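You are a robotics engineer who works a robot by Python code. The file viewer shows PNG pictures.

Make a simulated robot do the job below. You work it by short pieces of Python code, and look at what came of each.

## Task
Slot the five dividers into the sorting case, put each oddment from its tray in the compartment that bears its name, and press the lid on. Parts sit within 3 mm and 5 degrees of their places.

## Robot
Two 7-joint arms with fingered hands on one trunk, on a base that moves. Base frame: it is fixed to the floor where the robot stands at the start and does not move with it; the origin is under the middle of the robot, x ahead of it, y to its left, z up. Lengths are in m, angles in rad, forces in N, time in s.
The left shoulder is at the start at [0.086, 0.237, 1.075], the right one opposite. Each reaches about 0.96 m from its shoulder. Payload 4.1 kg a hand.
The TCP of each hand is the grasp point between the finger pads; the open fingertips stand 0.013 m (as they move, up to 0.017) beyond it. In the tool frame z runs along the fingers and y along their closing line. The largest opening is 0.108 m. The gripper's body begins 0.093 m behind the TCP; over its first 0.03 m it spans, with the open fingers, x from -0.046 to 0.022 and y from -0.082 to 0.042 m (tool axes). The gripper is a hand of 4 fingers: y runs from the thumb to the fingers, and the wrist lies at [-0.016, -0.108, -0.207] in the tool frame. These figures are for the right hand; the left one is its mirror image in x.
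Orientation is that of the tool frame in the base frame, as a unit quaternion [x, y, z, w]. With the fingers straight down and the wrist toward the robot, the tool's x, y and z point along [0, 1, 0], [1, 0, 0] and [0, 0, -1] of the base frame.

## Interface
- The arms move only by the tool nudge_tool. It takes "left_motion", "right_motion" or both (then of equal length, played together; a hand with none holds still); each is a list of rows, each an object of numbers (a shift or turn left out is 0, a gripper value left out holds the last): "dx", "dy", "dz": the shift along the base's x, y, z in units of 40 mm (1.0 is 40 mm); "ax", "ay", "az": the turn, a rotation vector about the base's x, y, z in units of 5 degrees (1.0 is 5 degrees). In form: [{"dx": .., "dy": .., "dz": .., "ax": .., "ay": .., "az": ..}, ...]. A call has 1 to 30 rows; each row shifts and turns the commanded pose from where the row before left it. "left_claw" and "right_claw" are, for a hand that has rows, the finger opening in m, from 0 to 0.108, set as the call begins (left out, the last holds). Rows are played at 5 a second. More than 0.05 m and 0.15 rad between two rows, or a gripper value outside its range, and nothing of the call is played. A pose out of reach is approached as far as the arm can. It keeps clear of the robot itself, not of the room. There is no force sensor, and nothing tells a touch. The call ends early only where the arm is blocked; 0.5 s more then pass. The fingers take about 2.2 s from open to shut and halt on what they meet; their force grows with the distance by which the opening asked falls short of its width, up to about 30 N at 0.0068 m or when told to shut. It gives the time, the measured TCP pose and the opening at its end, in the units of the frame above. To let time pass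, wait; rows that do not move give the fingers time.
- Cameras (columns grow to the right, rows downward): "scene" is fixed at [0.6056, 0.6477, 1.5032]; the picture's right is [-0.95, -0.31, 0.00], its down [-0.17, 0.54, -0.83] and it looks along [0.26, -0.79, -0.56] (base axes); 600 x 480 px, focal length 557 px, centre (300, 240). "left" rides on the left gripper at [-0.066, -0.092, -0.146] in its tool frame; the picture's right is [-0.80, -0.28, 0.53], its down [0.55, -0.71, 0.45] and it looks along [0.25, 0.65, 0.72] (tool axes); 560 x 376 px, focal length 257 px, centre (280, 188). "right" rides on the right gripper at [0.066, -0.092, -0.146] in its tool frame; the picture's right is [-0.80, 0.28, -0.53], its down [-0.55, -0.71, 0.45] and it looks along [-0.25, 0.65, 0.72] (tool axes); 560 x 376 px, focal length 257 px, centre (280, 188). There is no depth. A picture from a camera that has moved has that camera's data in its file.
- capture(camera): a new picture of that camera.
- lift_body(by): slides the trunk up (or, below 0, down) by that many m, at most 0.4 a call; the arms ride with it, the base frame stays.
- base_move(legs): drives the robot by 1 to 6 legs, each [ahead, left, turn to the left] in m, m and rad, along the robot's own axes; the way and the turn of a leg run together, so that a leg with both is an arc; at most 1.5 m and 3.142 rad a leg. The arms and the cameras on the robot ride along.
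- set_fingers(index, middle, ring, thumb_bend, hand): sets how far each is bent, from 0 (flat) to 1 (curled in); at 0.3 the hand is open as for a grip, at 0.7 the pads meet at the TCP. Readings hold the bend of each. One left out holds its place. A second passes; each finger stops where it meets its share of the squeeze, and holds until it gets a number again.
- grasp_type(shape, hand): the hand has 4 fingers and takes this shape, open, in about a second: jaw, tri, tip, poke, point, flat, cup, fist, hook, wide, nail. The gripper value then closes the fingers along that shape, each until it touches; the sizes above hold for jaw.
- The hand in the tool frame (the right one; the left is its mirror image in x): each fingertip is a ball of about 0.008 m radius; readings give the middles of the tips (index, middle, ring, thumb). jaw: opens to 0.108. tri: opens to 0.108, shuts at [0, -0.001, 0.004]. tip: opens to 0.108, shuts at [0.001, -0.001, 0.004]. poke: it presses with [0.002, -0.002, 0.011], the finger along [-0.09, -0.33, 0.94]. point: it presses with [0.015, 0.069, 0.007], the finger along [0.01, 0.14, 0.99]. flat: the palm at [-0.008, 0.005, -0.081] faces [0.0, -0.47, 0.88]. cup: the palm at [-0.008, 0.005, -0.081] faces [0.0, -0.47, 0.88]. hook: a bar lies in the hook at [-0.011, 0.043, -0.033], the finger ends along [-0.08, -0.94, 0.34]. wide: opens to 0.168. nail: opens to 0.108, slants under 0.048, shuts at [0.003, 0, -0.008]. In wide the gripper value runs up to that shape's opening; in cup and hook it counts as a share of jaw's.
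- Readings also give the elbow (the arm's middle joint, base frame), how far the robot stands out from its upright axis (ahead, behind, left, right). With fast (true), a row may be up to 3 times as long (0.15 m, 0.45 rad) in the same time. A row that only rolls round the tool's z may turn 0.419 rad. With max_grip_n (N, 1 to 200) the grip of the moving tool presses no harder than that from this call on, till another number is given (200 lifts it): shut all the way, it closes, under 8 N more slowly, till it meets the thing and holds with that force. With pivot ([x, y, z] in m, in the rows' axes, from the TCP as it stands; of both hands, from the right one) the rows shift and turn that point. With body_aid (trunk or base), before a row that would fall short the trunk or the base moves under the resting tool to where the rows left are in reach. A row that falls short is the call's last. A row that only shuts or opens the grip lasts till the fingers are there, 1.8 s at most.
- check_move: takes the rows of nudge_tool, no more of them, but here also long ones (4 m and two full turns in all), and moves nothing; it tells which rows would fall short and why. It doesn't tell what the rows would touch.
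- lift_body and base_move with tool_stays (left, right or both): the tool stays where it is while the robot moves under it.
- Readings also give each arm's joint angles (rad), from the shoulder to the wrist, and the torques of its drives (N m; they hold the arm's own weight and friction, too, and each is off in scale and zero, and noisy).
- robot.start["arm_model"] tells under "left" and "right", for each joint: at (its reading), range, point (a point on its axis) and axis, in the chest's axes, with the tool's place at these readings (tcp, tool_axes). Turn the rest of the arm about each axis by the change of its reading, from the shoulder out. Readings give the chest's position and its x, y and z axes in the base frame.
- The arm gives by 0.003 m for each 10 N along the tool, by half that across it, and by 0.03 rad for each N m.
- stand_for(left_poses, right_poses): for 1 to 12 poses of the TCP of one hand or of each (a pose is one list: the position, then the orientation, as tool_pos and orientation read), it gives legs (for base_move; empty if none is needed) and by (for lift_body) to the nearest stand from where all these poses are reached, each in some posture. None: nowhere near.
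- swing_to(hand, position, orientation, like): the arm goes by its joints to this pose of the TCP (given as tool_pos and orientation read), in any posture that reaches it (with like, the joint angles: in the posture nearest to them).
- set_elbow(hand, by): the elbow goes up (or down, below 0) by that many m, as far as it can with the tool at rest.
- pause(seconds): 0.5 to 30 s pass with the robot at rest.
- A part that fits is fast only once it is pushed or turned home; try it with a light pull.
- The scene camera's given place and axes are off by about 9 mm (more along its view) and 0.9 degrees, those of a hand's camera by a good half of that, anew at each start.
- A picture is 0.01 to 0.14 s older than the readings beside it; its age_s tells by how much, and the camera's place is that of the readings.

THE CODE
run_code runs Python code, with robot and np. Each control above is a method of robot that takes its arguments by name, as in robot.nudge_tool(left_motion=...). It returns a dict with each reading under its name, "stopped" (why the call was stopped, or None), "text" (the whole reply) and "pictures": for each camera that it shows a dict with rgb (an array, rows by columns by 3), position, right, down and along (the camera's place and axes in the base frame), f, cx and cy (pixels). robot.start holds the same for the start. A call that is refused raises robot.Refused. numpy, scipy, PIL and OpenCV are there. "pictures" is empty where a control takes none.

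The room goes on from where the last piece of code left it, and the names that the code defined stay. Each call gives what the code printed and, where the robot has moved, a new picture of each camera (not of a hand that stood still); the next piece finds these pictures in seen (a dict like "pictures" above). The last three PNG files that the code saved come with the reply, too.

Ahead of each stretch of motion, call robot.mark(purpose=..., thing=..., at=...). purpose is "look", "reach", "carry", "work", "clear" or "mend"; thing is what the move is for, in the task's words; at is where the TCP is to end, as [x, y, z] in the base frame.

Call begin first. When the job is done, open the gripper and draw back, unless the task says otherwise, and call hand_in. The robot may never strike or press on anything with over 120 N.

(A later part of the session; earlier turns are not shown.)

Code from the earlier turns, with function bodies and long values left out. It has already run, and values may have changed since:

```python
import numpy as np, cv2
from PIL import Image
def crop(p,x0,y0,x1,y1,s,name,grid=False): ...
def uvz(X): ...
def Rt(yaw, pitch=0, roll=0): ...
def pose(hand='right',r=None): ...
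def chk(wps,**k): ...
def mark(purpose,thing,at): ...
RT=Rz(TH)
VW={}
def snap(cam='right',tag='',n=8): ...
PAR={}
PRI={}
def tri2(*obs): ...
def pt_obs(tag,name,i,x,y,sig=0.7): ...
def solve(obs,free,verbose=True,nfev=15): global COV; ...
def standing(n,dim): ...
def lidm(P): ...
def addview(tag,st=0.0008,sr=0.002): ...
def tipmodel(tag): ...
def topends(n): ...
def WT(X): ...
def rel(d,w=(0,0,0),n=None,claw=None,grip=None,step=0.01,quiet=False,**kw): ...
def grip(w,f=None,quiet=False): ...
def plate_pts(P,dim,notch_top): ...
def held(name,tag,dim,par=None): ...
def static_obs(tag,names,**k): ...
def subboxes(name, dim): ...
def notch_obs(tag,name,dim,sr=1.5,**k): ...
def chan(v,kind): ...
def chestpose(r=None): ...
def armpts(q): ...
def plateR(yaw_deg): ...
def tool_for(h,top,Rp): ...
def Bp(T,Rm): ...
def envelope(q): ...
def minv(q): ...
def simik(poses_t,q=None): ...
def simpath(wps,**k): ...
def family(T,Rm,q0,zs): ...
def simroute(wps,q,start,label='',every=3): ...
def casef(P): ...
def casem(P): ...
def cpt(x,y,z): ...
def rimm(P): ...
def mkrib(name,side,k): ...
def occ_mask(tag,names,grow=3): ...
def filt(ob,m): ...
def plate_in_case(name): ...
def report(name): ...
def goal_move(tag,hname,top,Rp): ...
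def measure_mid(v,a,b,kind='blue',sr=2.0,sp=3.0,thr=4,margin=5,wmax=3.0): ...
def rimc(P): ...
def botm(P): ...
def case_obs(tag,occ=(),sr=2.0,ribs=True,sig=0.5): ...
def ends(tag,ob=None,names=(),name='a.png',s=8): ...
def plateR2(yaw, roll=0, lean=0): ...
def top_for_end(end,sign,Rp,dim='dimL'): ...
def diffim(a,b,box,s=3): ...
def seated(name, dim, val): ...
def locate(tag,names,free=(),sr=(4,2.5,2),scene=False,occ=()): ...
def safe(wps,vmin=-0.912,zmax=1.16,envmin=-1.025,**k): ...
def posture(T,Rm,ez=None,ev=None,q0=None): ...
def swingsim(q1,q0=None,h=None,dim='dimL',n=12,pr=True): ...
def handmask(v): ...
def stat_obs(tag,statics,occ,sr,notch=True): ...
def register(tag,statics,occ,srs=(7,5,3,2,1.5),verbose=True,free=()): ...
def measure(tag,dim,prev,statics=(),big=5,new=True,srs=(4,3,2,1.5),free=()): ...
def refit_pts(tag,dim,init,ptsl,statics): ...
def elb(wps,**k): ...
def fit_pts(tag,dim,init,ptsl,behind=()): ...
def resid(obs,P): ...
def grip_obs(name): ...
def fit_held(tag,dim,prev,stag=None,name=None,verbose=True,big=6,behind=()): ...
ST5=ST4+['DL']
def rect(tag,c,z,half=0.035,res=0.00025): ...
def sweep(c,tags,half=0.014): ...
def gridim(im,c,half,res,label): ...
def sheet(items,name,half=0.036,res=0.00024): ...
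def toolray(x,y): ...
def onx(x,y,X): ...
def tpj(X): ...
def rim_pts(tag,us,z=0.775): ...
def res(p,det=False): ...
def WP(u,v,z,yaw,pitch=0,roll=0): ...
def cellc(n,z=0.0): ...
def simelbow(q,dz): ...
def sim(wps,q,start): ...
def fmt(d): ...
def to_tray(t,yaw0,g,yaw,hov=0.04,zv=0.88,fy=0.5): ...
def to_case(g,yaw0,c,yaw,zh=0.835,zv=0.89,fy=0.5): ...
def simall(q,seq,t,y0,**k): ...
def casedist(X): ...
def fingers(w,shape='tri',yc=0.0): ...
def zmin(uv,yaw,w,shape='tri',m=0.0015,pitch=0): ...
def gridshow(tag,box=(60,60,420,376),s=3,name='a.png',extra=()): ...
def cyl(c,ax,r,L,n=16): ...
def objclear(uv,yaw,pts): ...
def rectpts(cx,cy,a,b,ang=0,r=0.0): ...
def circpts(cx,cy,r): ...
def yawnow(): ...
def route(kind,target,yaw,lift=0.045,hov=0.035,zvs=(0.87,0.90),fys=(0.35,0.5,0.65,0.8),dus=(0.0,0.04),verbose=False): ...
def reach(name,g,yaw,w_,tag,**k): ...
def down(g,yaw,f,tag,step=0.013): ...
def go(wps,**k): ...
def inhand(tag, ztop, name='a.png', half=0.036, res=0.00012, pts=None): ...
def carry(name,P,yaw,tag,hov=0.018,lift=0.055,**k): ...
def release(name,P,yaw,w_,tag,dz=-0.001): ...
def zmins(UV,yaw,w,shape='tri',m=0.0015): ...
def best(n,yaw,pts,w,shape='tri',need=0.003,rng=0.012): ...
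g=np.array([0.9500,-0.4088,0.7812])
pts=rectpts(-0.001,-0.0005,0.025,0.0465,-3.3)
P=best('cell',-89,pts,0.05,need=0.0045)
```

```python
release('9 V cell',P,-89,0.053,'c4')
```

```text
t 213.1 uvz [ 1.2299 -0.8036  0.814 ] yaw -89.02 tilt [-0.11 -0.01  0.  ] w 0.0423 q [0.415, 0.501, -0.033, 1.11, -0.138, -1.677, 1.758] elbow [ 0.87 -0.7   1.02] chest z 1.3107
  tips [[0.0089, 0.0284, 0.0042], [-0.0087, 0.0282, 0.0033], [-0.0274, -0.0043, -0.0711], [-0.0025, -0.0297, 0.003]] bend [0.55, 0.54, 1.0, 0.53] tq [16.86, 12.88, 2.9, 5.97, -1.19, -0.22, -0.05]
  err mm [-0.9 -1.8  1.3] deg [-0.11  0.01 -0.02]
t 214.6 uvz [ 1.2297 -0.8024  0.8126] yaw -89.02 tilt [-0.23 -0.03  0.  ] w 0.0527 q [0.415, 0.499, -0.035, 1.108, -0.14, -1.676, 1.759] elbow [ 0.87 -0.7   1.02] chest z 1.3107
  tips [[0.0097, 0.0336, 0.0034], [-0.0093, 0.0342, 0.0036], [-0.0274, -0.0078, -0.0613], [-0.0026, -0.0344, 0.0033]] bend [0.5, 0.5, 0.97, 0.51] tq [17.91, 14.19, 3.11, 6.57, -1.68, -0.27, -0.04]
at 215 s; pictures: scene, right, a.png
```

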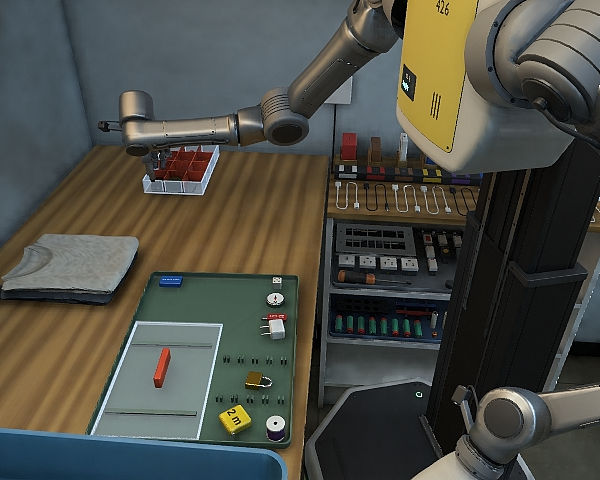

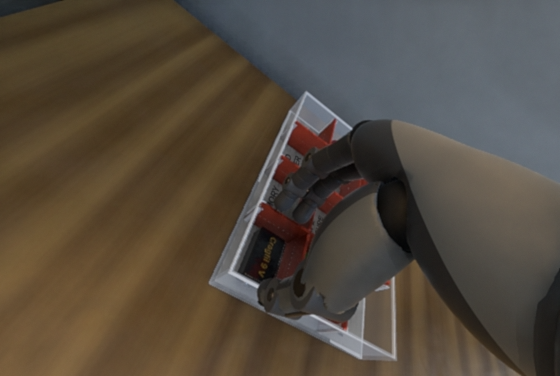

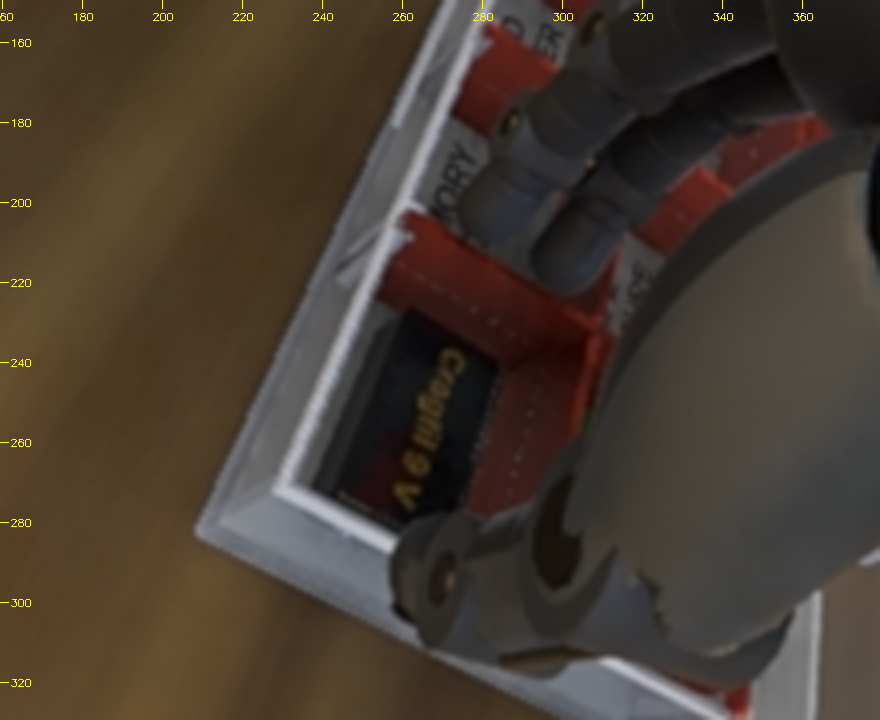

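```python
gridshow('c4',box=(180,70,420,376),s=4,name='a.png')
sheet([('reader',(1.077,-0.401),0.7765,['b1','b2','b3','c1']),('compass',(0.857,-0.364),0.776,['c1','c2','w1','S2e2']),('usb',(0.853,-0.31),0.774,['c1','c2','w1','S2e2'])],'b.png')
```

```text
at 215 s; pictures: a.png, b.png
```

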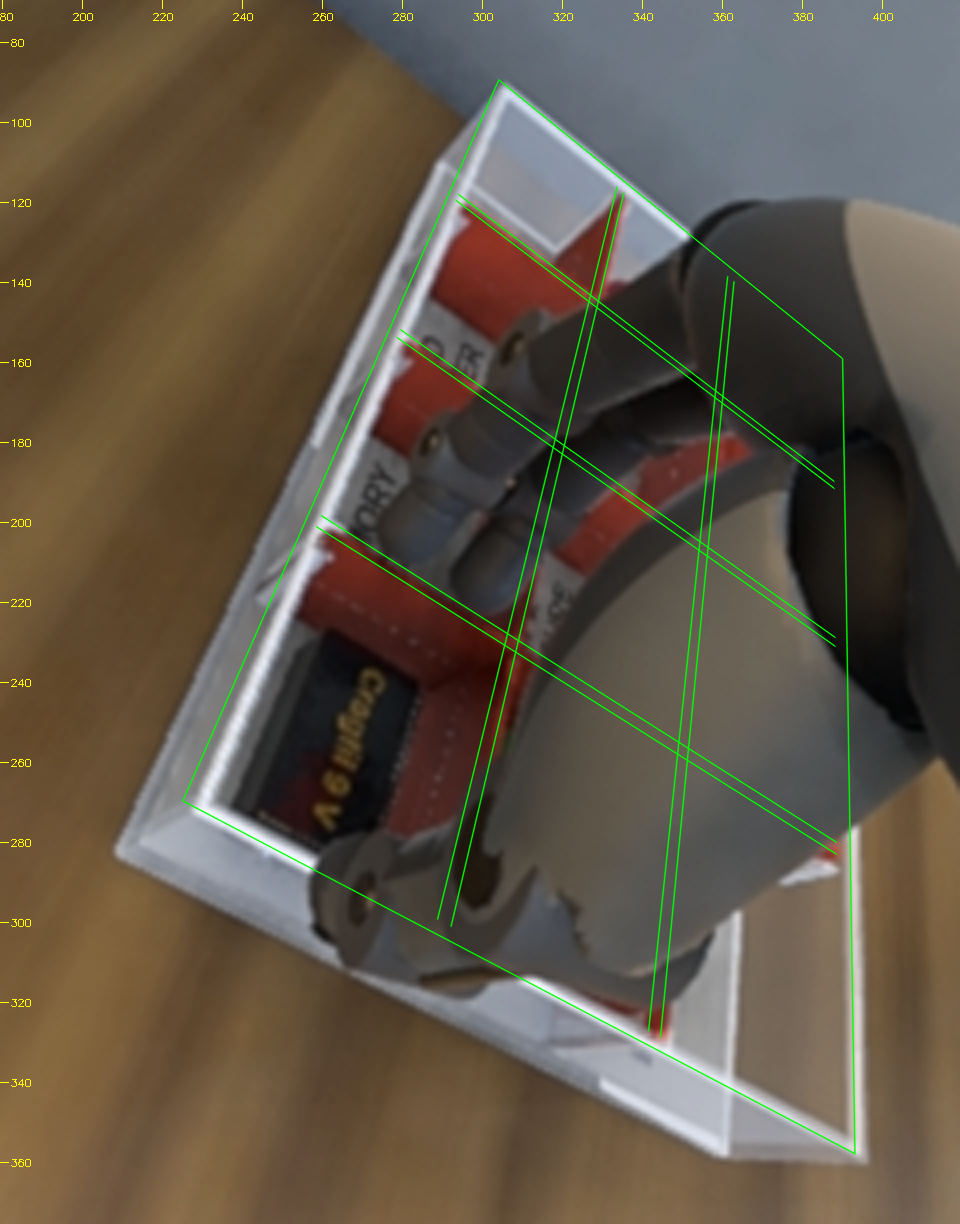

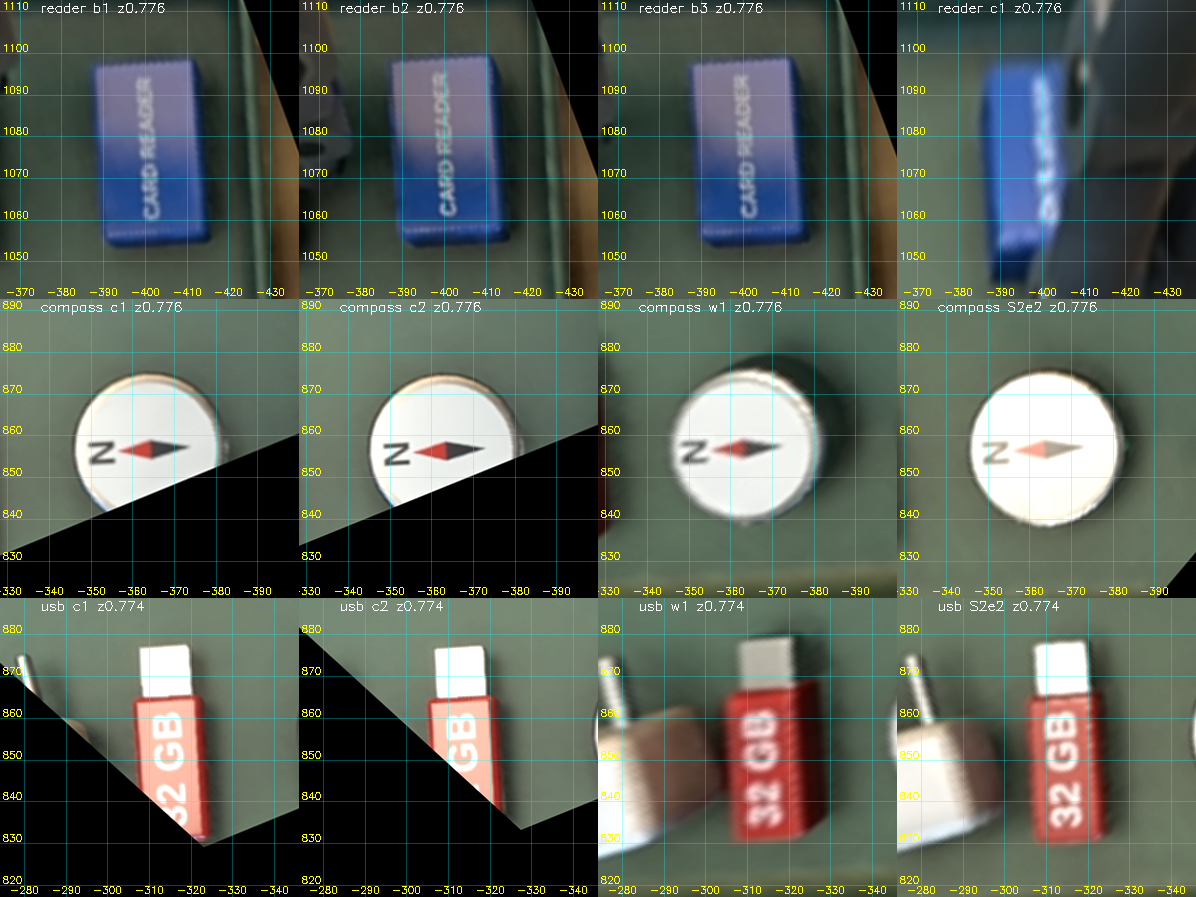

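```python
CASE0=PAR['case'].copy()
def refit(tags,keep=True,verbose=False):
    old=PAR['case'].copy(); PRI['case']=(old.copy(),np.array([0.004,0.004,0.0002,0.03]))
    for t_ in tags: addview(t_,0.0004,0.0012)
    for sr in (6,4,3,2,1.5):
        ob=[]
        for t_ in tags: ob+=case_obs(t_,ST5,sr=sr,ribs=sr<=3)+stat_obs(t_,ST5,[],sr,notch=False)
        solve(ob,['case']+['v_'+t_ for t_ in tags],verbose=['case'] if (verbose and sr==1.5) else False,nfev=4)
    d=PAR['case']-CASE0; print(tags,'case shift mm',(d[:3]*1000).round(1),'deg %.2f'%np.degrees(d[3]))
    new=PAR['case'].copy()
    if not keep: PAR['case']=old
    return new
for t_ in ('b6','t4','w4','c3','c4'): refit([t_],keep=False,verbose=True)
```

```text
n 609 median|r| px 0.43 frac>1px 0.09
  case [1181.9 -893.8  764.1   31.9] +- [0.4 0.4 0.2 1.4]
['b6'] case shift mm [-0.2 -0.2  0.2] deg -0.06
n 237 median|r| px 0.11 frac>1px 0.01
  case [1181.1 -893.2  763.9   31.8] +- [0.4 0.4 0.2 1.8]
['t4'] case shift mm [-1.   0.4  0. ] deg -0.07
n 577 median|r| px 0.35 frac>1px 0.02
  case [1181.6 -894.2  763.9   34.5] +- [0.4 0.4 0.2 1.5]
['w4'] case shift mm [-0.5 -0.5  0. ] deg 0.08
n 241 median|r| px 0.15 frac>1px 0.01
  case [1181.7 -893.3  763.8   36.5] +- [0.5 0.4 0.2 1.9]
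['c3'] case shift mm [-0.4  0.3 -0. ] deg 0.20
n 232 median|r| px 0.22 frac>1px 0.00
  case [1180.6 -892.6  763.9   35.5] +- [0.4 0.4 0.2 1.8]
['c4'] case shift mm [-1.5  1.1  0.1] deg 0.14
at 215 s; pictures: none, as the robot has not moved
```

```python
refit(['c4']); PAR['case'][2]=CASE0[2]
_fingers=fingers
def fingers(w,shape='tri',yc=0.0):
    S=_fingers(w,shape,yc); th=S[:,1]<yc; S[th,3]=np.maximum(S[th,3],0.0095); S[~th,3]=np.maximum(S[~th,3],0.008); return S
g=np.array([1.0772,-0.4003,0.7790])
if reach('card reader',g,3.3,0.050,'d1',hov=0.028):
    e=uvz(pose()[0])-g
    if np.linalg.norm(e[:2])<0.003:
        go([WP(g[0],g[1],g[2]-0.0005,3.3)],step=0.011); snap('right','d2'); inhand('d2',0.0025)
```

```text
['c4'] case shift mm [-1.5  1.1  0.1] deg 0.14
(0.87, 0.65, 0.0) n=18 E=[0.77, -0.68, 0.96] vmin=-0.736 zo=0 zmin=0.96 env=-0.811 mg=0.23 j=6 err=0.0
  sim elbow vmin -0.736 zmax 1.02 zmin 0.96 env -0.811 end [ 0.77 -0.68  0.96] [ 0.17  0.38 -0.71  1.86 -0.16 -1.4   1.06] OK
18 every row is in reach
t 219.2 uvz [ 1.0778 -0.4001  0.8068] yaw 3.17 tilt [0.37 0.3  0.  ] w 0.0499 q [0.171, 0.384, -0.705, 1.874, -0.15, -1.408, 1.066] elbow [ 0.77 -0.69  0.96] chest z 1.3097
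  tips [[0.0097, 0.0322, 0.0038], [-0.0084, 0.0336, 0.0038], [-0.0276, -0.0074, -0.0587], [-0.0033, -0.0328, 0.0034]] bend [0.52, 0.52, 0.95, 0.51] tq [11.23, 3.68, 3.91, 7.34, -1.53, 0.39, 0.02]
  err mm [ 0.6  0.2 -0.2] deg [ 0.28  0.38 -0.13]
t 220.7 uvz [ 1.077  -0.4015  0.7799] yaw 3.33 tilt [-0.32 -0.05  0.  ] w 0.0493 q [0.152, 0.372, -0.719, 1.799, -0.19, -1.326, 1.089] elbow [ 0.76 -0.69  0.95] chest z 1.3098
  tips [[0.0097, 0.0322, 0.0038], [-0.0089, 0.0309, 0.0035], [-0.0276, -0.0074, -0.0587], [-0.0033, -0.0328, 0.0034]] bend [0.52, 0.53, 0.95, 0.51] tq [10.07, 3.46, 3.56, 6.2, -1.27, 0.16, 0.01]
  err mm [-0.2 -1.2  1.4] deg [-0.03 -0.32  0.03]
at 221 s; pictures: scene, right, a.png
```

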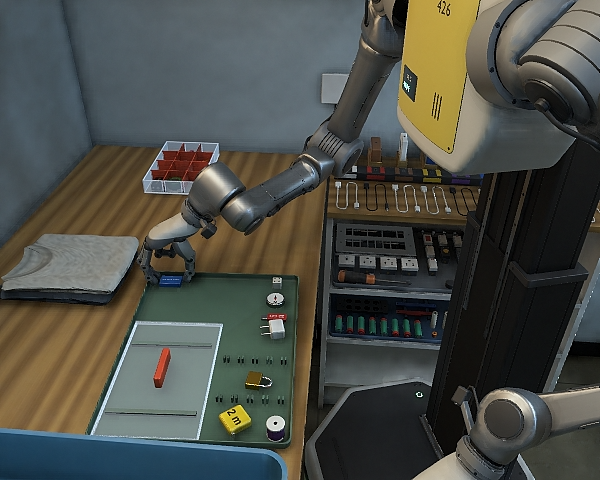

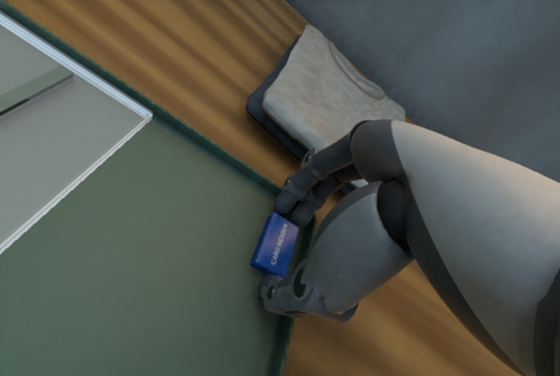

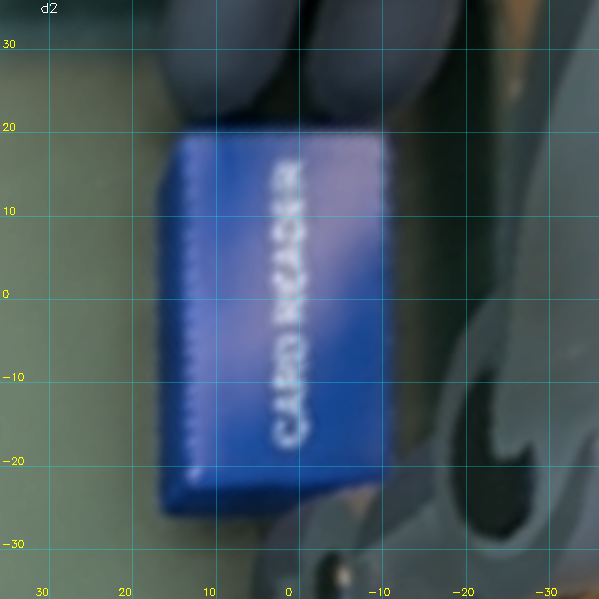

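```python
grip(0,6); snap('right','d3')
mark('carry','card reader',RT@cellc('reader',0.814))
T,Rm=pose(); go([(T+[0,0,0.018],Rm)],step=0.007); snap('right','d4')
Image.fromarray(np.hstack([inhand('d3',0.0032,None),inhand('d4',0.0032,None)])).save('a.png')
```

```text
t 222.0 uvz [ 1.0788 -0.4009  0.7795] yaw 3.17 tilt [-0.02  0.16 -0.  ] w 0.0406 q [0.154, 0.372, -0.719, 1.798, -0.185, -1.326, 1.089] elbow [ 0.76 -0.69  0.95] chest z 1.3096
  tips [[0.0084, 0.0269, 0.0043], [-0.0083, 0.0274, 0.0041], [-0.0271, -0.0078, -0.0649], [-0.002, -0.0293, 0.0038]] bend [0.56, 0.56, 0.98, 0.55] tq [11.55, 3.23, 3.95, 7.69, -1.42, 0.23, 0.02]
t 223.5 uvz [ 1.078  -0.4008  0.7974] yaw 3.17 tilt [-0.02  0.16 -0.  ] w 0.0401 q [0.161, 0.375, -0.705, 1.847, -0.169, -1.377, 1.068] elbow [ 0.76 -0.69  0.95] chest z 1.3096
  tips [[0.009, 0.0267, 0.0052], [-0.0083, 0.0274, 0.0041], [-0.0288, -0.0044, -0.0707], [-0.002, -0.0293, 0.0038]] bend [0.55, 0.55, 1.0, 0.55] tq [11.52, 3.71, 3.83, 7.48, -1.66, 0.3, -0.03]
  err mm [-0.8  0.1 -0.1] deg [0. 0. 0.]
at 223 s; pictures: scene, right, a.png
```

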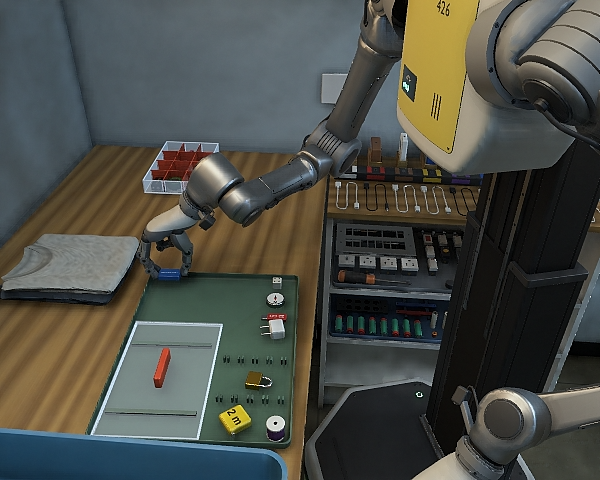

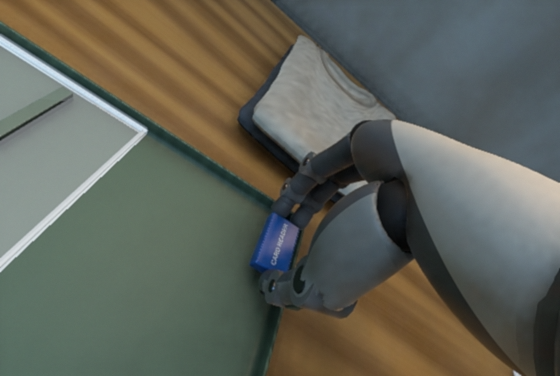

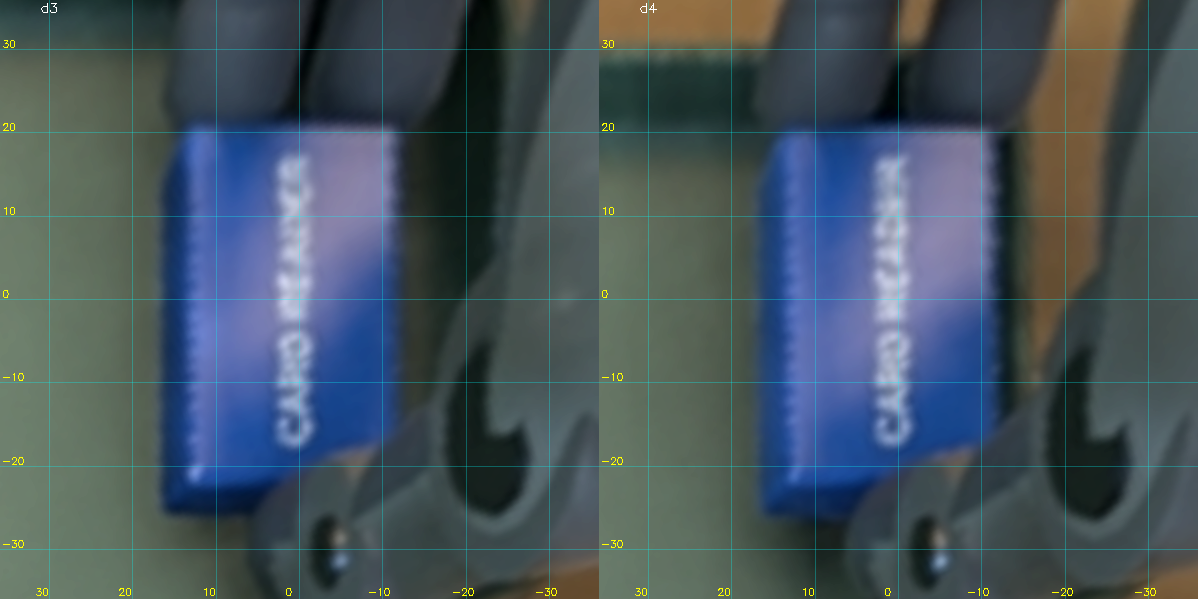

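```python
pts=rectpts(0.0007,-0.0005,0.025,0.043,0)
P=best('reader',-88,pts,0.047,need=0.005)
if carry('card reader',P,-88,'d5',hov=0.018,lift=0.04):
    refit(['d5']); inhand('d5',0.0032,pts=pts); gridshow('d5',name='b.png')
```

```text
reader yaw -88 max clear 7.0 -> clear 7.0 z 0.8137 at [ 1.2316 -0.9213]
(0.87, 0.5, 0.0) n=18 E=[0.88, -0.75, 1.05] vmin=-0.761 zo=0 zmin=0.96 env=-0.915 mg=0.32 j=6 err=0.0
  sim elbow vmin -0.761 zmax 1.05 zmin 0.96 env -0.915 end [ 0.88 -0.75  1.05] [ 0.41  0.65  0.04  0.96 -0.05 -1.51  1.61] OK
18 every row is in reach
t 228.3 uvz [ 1.232  -0.9214  0.8303] yaw -87.99 tilt [-0.11 -0.02  0.  ] w 0.039 q [0.398, 0.654, 0.04, 0.995, -0.044, -1.524, 1.618] elbow [ 0.88 -0.76  1.05] chest z 1.31
  tips [[0.0096, 0.0267, 0.0044], [-0.0105, 0.0276, 0.0046], [-0.0288, -0.0044, -0.0707], [-0.002, -0.0293, 0.0038]] bend [0.56, 0.56, 1.0, 0.55] tq [16.9, 17.82, 3.45, 5.8, -1.63, -0.17, 0.02]
  err mm [ 0.3 -0.1 -1.4] deg [-0.11  0.01  0.01]
['d5'] case shift mm [-0.6 -0.3  0. ] deg -0.14
at 228 s; pictures: scene, right, a.png, b.png
```

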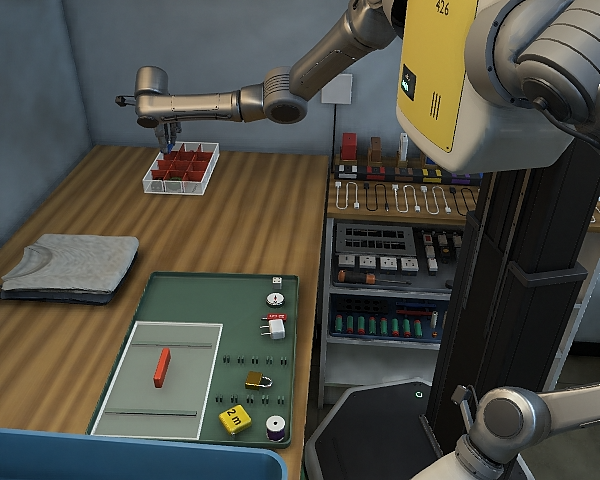

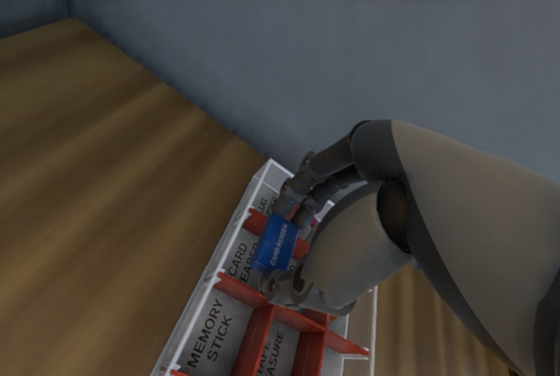

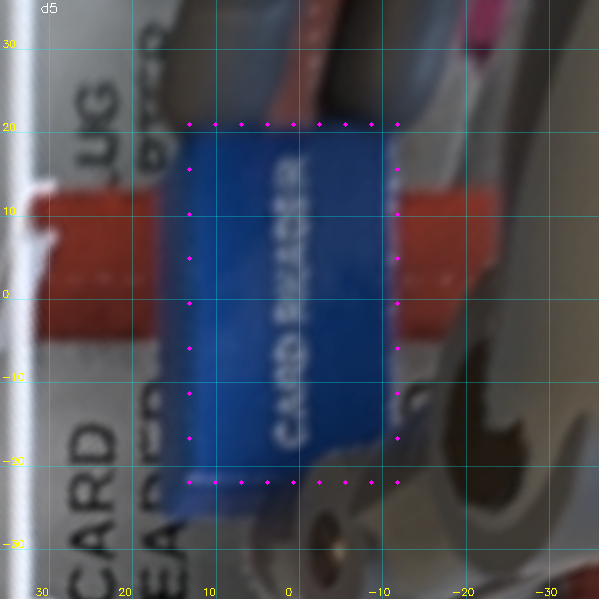

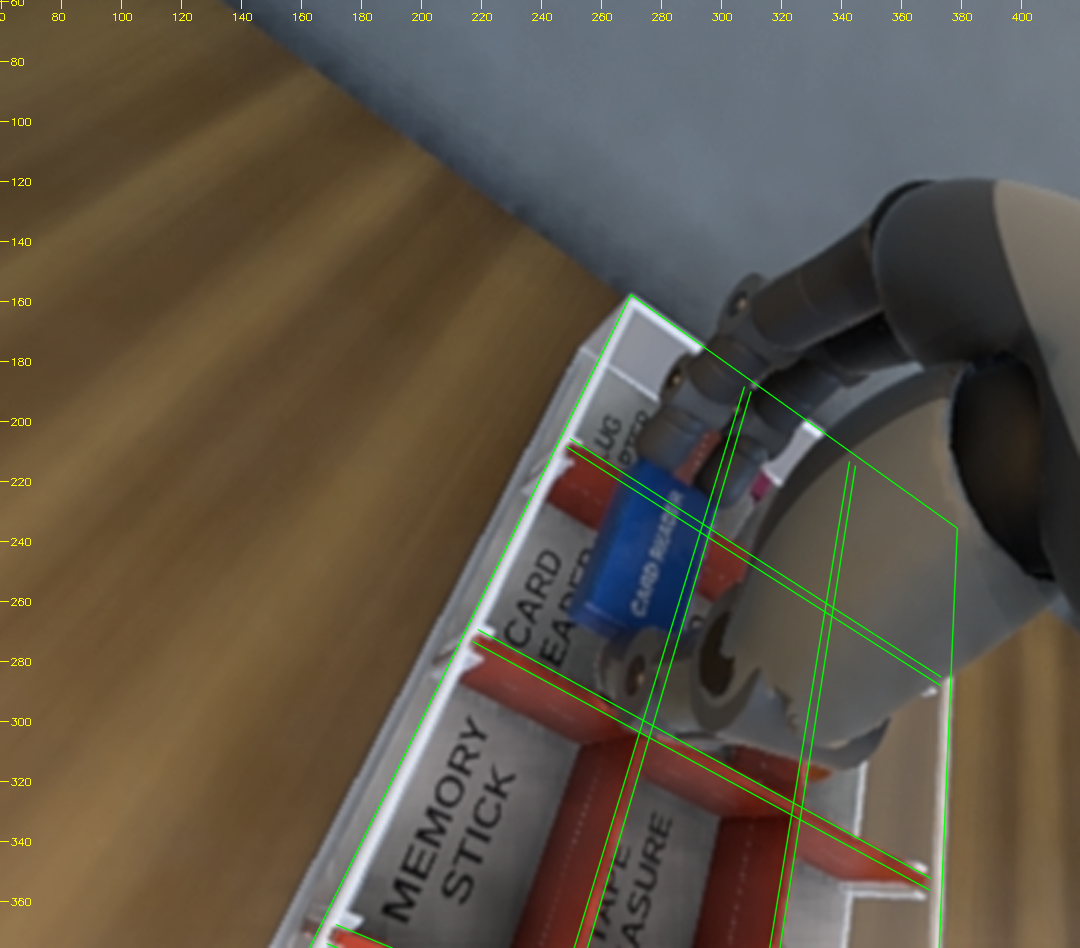

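```python
P=best('reader',-88,pts,0.047,need=0.005)
release('card reader',P,-88,0.048,'d6',dz=-0.0003)
snap('scene','sd6')
a=crop(VW['sS3g'],80,260,310,450,3,'t.png'); b=crop(VW['sd6'],80,260,310,450,3,'t.png'); Image.fromarray(np.dstack([a[...,1],b[...,1],b[...,1]])).save('b.png')
sheet([('lid',(1.095,-0.275),0.772,['t1','c2','d1','d4']),('thread',(0.817,-0.057),0.7935,['S1a','S1b','S2a','S3a']),('measure',(0.879,-0.074),0.783,['S1a','S1b','S2a','S3a'])],'c.png')
import os; os.remove('t.png')
```

```text
reader yaw -88 max clear 6.9 -> clear 6.9 z 0.8137 at [ 1.2324 -0.9229]
t 229.4 uvz [ 1.2342 -0.9215  0.8122] yaw -87.99 tilt [-0.11 -0.02  0.  ] w 0.0399 q [0.408, 0.644, 0.026, 0.932, -0.047, -1.473, 1.634] elbow [ 0.88 -0.75  1.04] chest z 1.31
  tips [[0.0096, 0.0267, 0.0044], [-0.0105, 0.0276, 0.0046], [-0.0288, -0.0044, -0.0707], [-0.002, -0.0293, 0.0038]] bend [0.56, 0.56, 1.0, 0.55] tq [16.02, 17.34, 3.18, 6.22, -1.73, -0.24, 0.02]
  err mm [ 1.7  1.4 -1.2] deg [-0.11  0.01  0.01]
OFF [ 0.0017  0.0014 -0.0015]
at 229 s; pictures: scene, right, b.png, c.png
```

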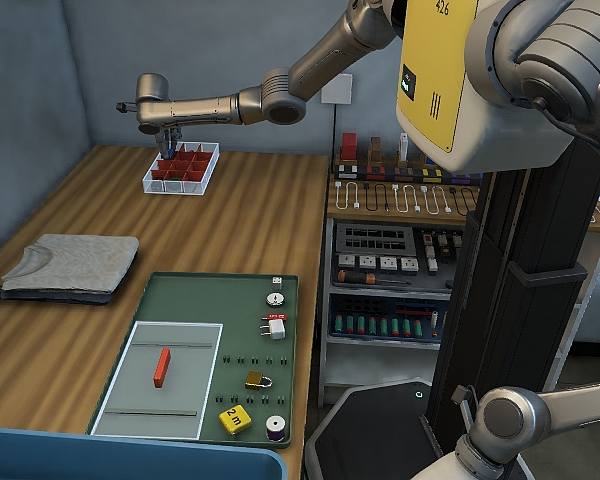

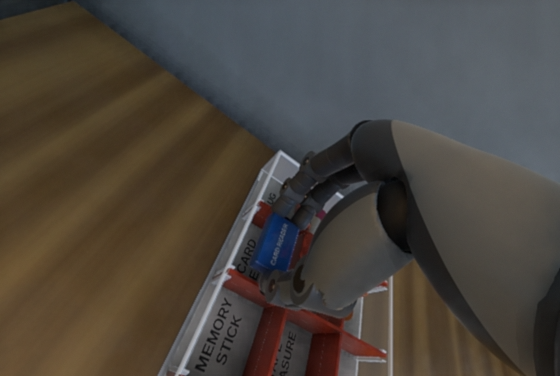

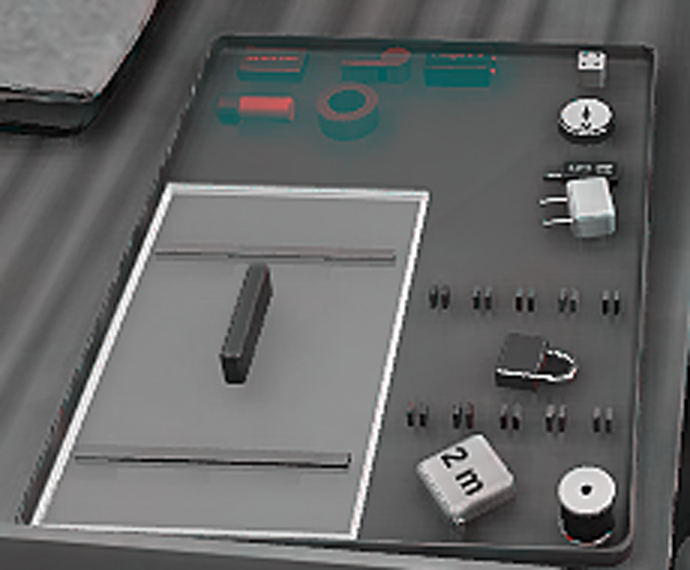

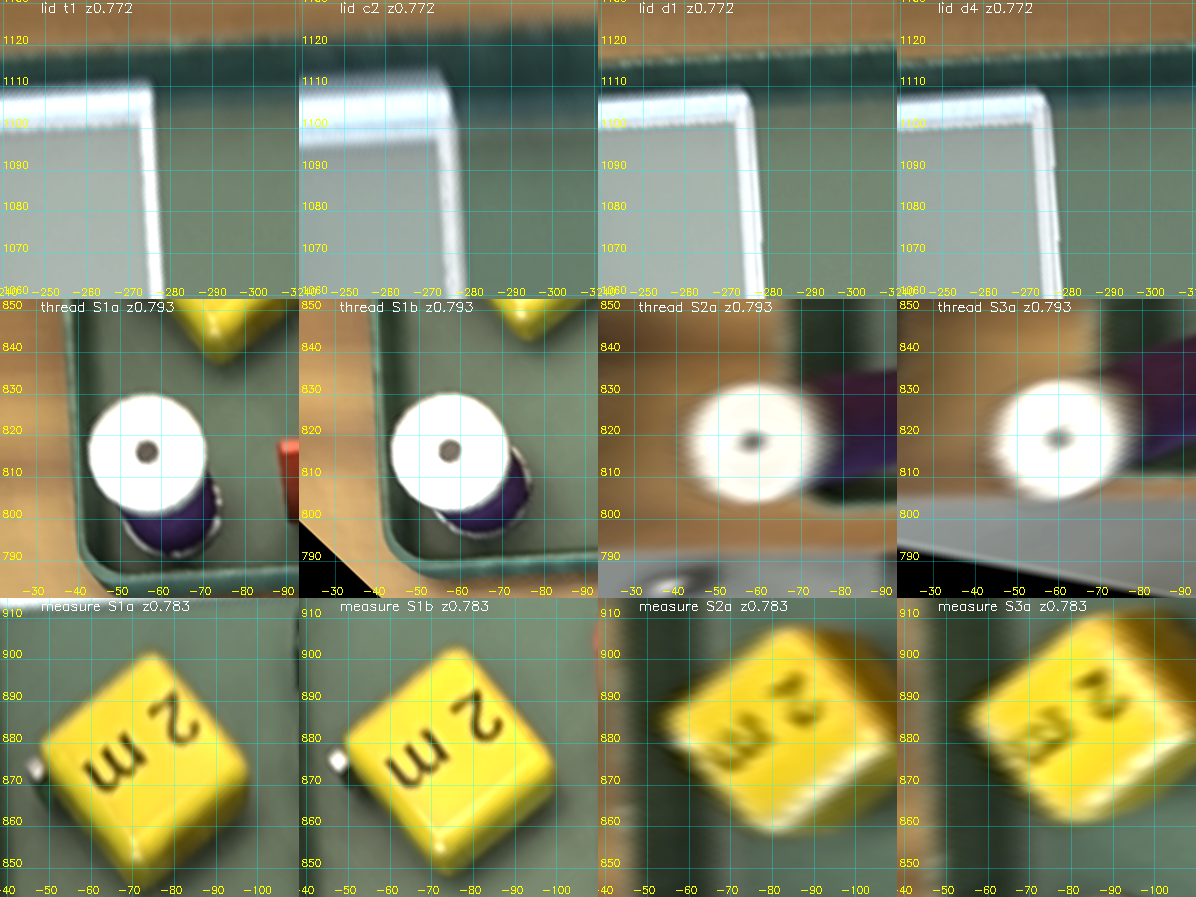

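```python
mark('clear','card reader',pose()[0]+[0,0,0.045]); grip(0.047); snap('right','d6'); crop(VW['d6'],160,150,380,330,4,'a.png',grid=20)
sheet([('measure',(0.879,-0.074),0.779,['S1a','S1b','S2a','S3a']),('thread',(0.817,-0.057),0.792,['S1a','S1b','S2a','S3a']),('pad',(0.86,-0.15),0.777,['S1a','B','S2a','S3a'])],'b.png')
for yg in (20,40,60,86):
    print(yg,end=' '); w=route('tray',(0.817,-0.057,0.79),yg); chk(w)
```

```text
t 230.7 uvz [ 1.2342 -0.9218  0.812 ] yaw -87.99 tilt [-0.11 -0.02  0.  ] w 0.0466 q [0.408, 0.644, 0.026, 0.93, -0.047, -1.471, 1.635] elbow [ 0.88 -0.75  1.05] chest z 1.31
  tips [[0.0101, 0.0315, 0.0036], [-0.0103, 0.0307, 0.0042], [-0.0268, -0.0071, -0.0644], [-0.0025, -0.0312, 0.0023]] bend [0.53, 0.53, 0.97, 0.52] tq [16.86, 17.79, 3.54, 6.07, -1.69, -0.08, 0.07]
20 (0.9, 0.65, 0.0) n=28 E=[0.71, -0.44, 0.97] vmin=-0.763 zo=0 zmin=0.94 env=-0.915 mg=0.14 j=2 err=0.0
28 every row is in reach
40 (0.9, 0.65, 0.0) n=28 E=[0.74, -0.47, 0.96] vmin=-0.766 zo=0 zmin=0.94 env=-0.915 mg=0.23 j=2 err=0.0
28 every row is in reach
60 (0.87, 0.5, 0.0) n=28 E=[0.77, -0.49, 0.96] vmin=-0.763 zo=0 zmin=0.94 env=-0.915 mg=0.28 j=6 err=0.0
28 every row is in reach
86 (0.87, 0.5, 0.04) n=30 E=[0.83, -0.5, 0.98] vmin=-0.764 zo=0 zmin=0.96 env=-0.915 mg=0.34 j=4 err=0.0
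30 every row is in reach
at 231 s; pictures: scene, right, a.png, b.png
```

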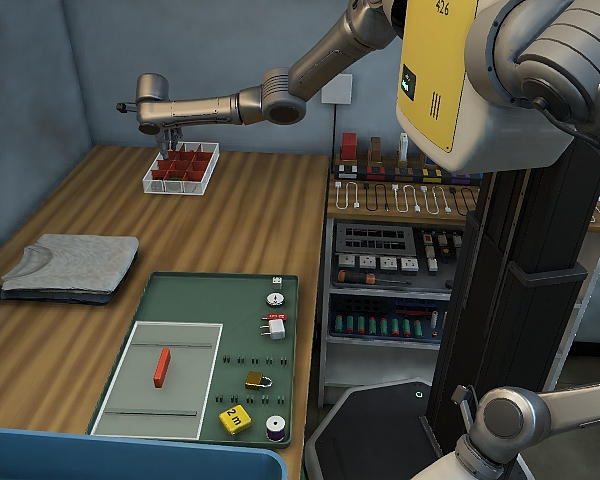

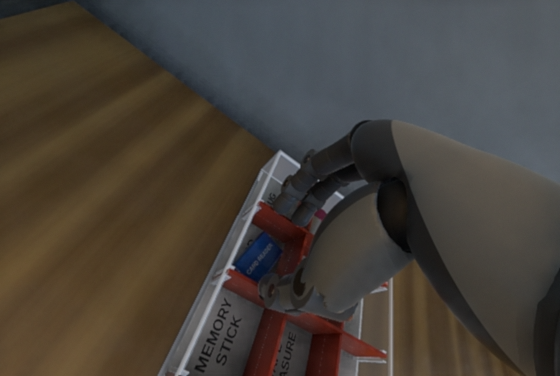

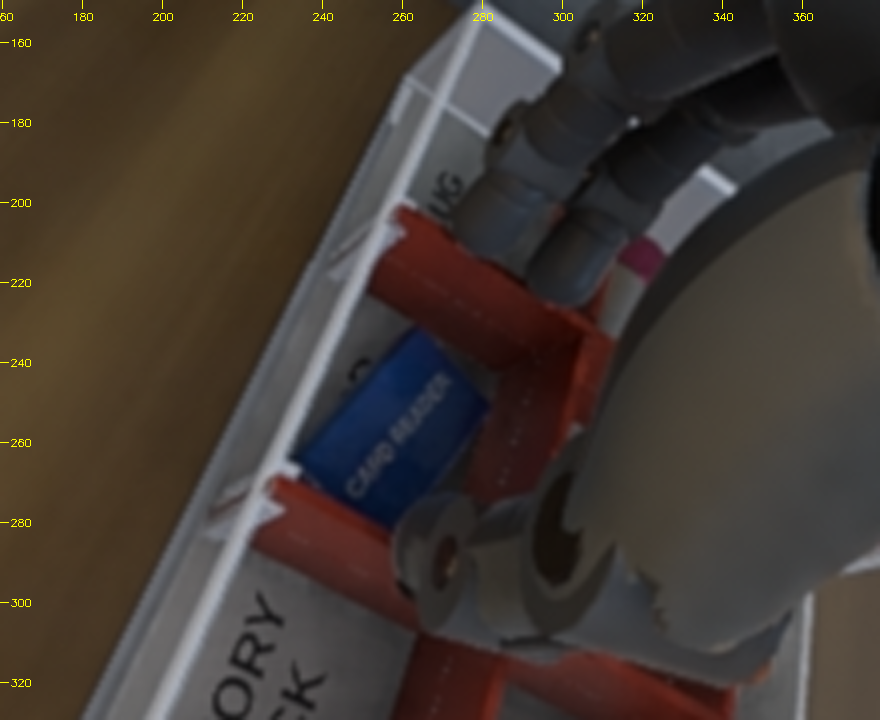

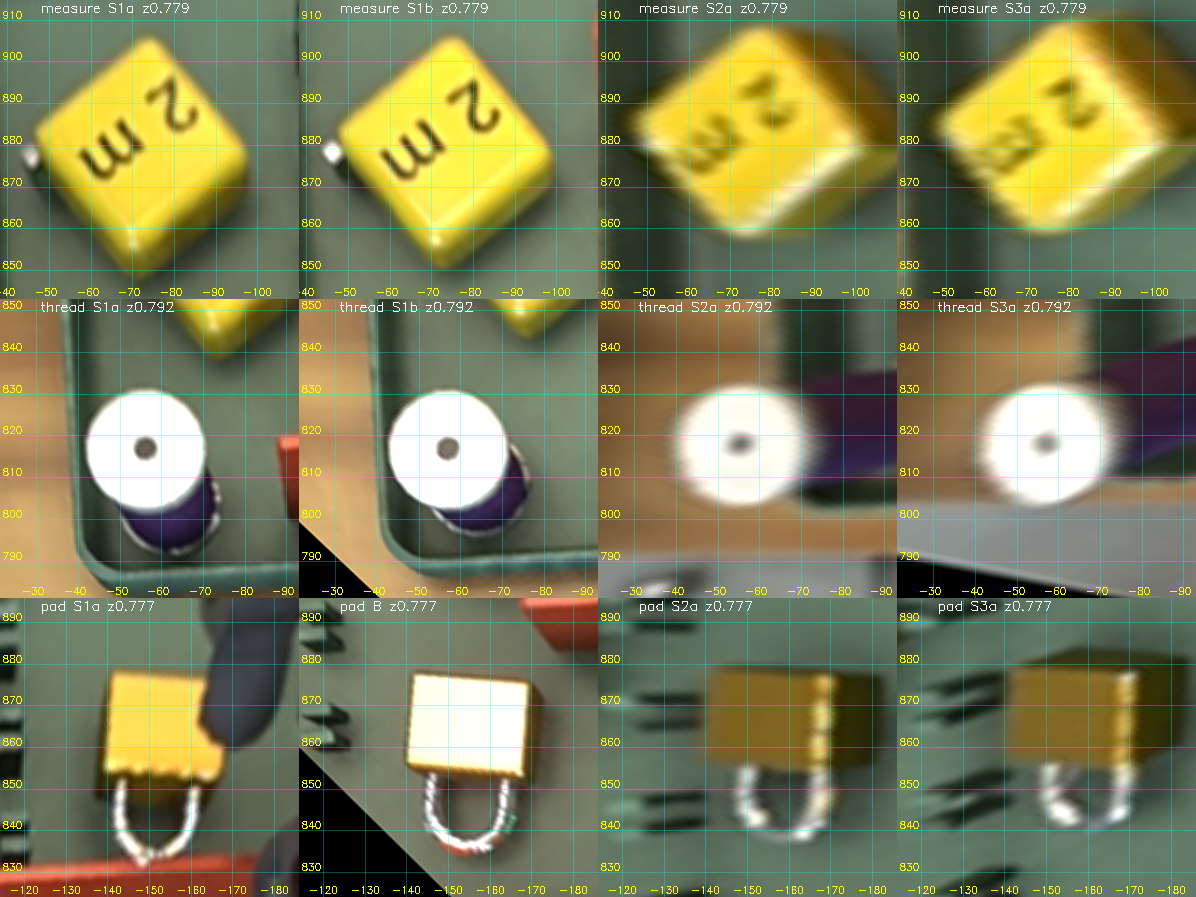

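```python
g=np.array([0.8175,-0.0558,0.7908])
if reach('thread',g,55,0.038,'h1',hov=0.03):
    sheet([('thread',(0.817,-0.057),0.792,['h1','S1a','S1b','S3a']),('measure',(0.879,-0.074),0.779,['h1','S1a','S1b','S3a'])],'b.png')
```

```text
(0.87, 0.5, 0.0) n=28 E=[0.77, -0.48, 0.96] vmin=-0.763 zo=0 zmin=0.94 env=-0.915 mg=0.26 j=6 err=0.0
  sim elbow vmin -0.763 zmax 1.05 zmin 0.94 env -0.915 end [ 0.77 -0.48  0.96] [ 0.4  -0.09 -1.29  1.61 -0.11 -1.32  0.83] OK
28 every row is in reach
t 237.4 uvz [ 0.817  -0.0574  0.8215] yaw 54.94 tilt [0.13 0.09 0.  ] w 0.04 q [0.553, -0.012, -1.419, 1.658, -0.012, -1.332, 1.019] elbow [ 0.82 -0.49  0.98] chest z 1.3112
  tips [[0.0089, 0.0271, 0.0041], [-0.0094, 0.027, 0.0046], [-0.027, -0.0081, -0.0602], [-0.0019, -0.0268, 0.0032]] bend [0.56, 0.56, 0.95, 0.55] tq [12.11, -6.61, 4.83, 7.14, -1.6, 0.37, 0.02]
  err mm [-0.5 -1.6  0.7] deg [-0.06  0.15 -0.06]
at 237 s; pictures: scene, right, b.png
```

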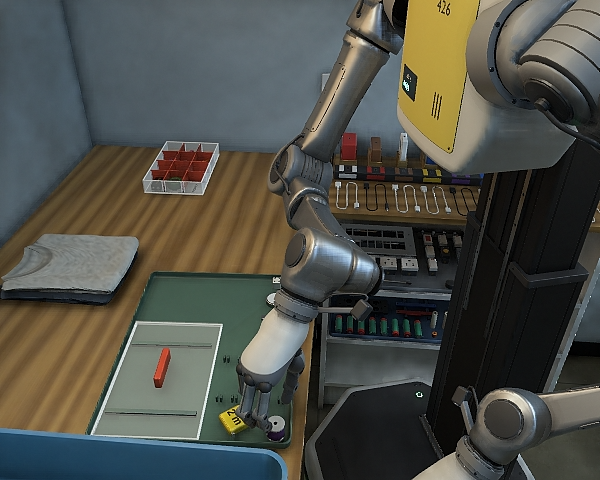

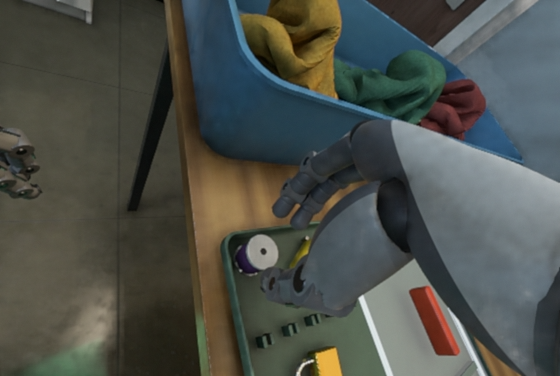

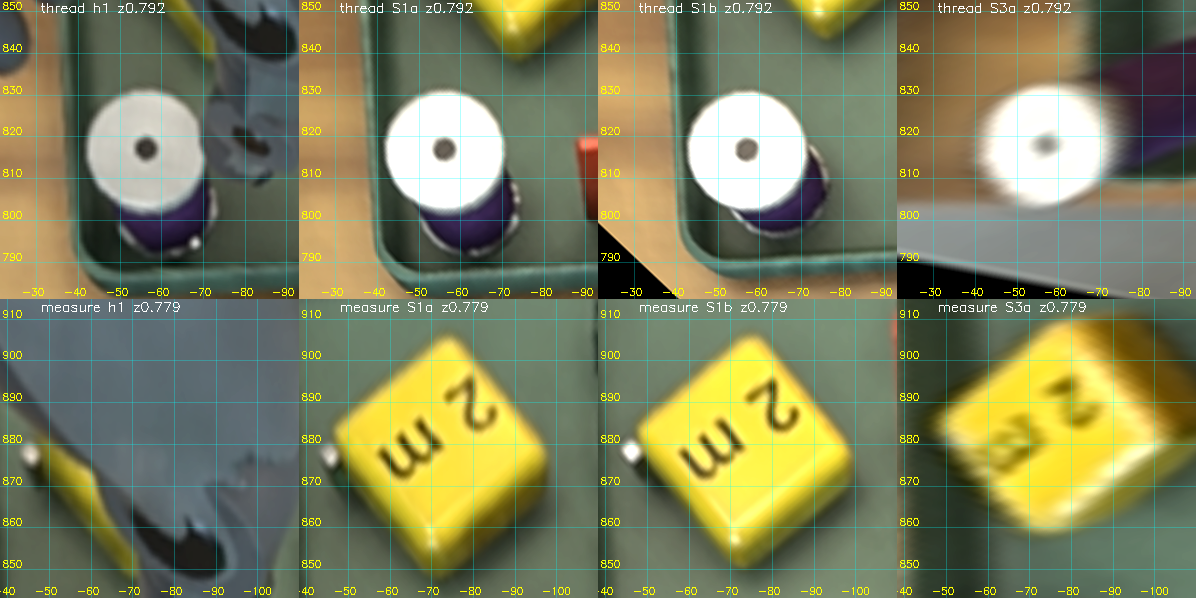

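```python
g=np.array([0.8172,-0.0562,0.7905])
down(g,55,6,'h2'); inhand('h2',-0.0015)
pts=circpts(0,0.001,0.014)
for yw in (-30,-40,-50,-88): P=best('thread',yw,pts,0.03,need=0.004)
```

```text
t 238.7 uvz [ 0.817  -0.0563  0.7901] yaw 55.07 tilt [0.25 0.07 0.  ] w 0.04 q [0.527, -0.017, -1.44, 1.571, -0.04, -1.248, 1.031] elbow [ 0.81 -0.49  0.98] chest z 1.3112
  tips [[0.0089, 0.0271, 0.0041], [-0.0094, 0.027, 0.0046], [-0.027, -0.0081, -0.0602], [-0.0019, -0.0268, 0.0032]] bend [0.56, 0.56, 0.95, 0.55] tq [11.51, -7.17, 4.33, 7.49, -1.65, 0.37, 0.07]
  err mm [-0.2 -0.1  0.3] deg [-0.16  0.2   0.07]
t 240.2 uvz [ 0.817  -0.0563  0.7904] yaw 55.07 tilt [0.13 0.09 0.  ] w 0.0192 q [0.527, -0.017, -1.44, 1.571, -0.04, -1.248, 1.033] elbow [ 0.81 -0.49  0.98] chest z 1.3112
  tips [[0.0093, 0.0155, 0.0039], [-0.0094, 0.0132, 0.0045], [-0.027, -0.0081, -0.0602], [-0.0011, -0.0216, 0.0031]] bend [0.65, 0.66, 0.95, 0.6] tq [11.63, -7.08, 4.99, 6.79, -1.55, 0.31, 0.0]
thread yaw -30 max clear 9.5 -> clear 9.5 z 0.8134 at [ 1.1816 -0.9234]
thread yaw -40 max clear 9.5 -> clear 9.5 z 0.8134 at [ 1.1817 -0.9232]
thread yaw -50 max clear 9.5 -> clear 9.5 z 0.8132 at [ 1.1818 -0.9231]
thread yaw -88 max clear 9.5 -> clear 9.5 z 0.8121 at [ 1.1824 -0.9239]
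at 240 s; pictures: scene, right, a.png
```

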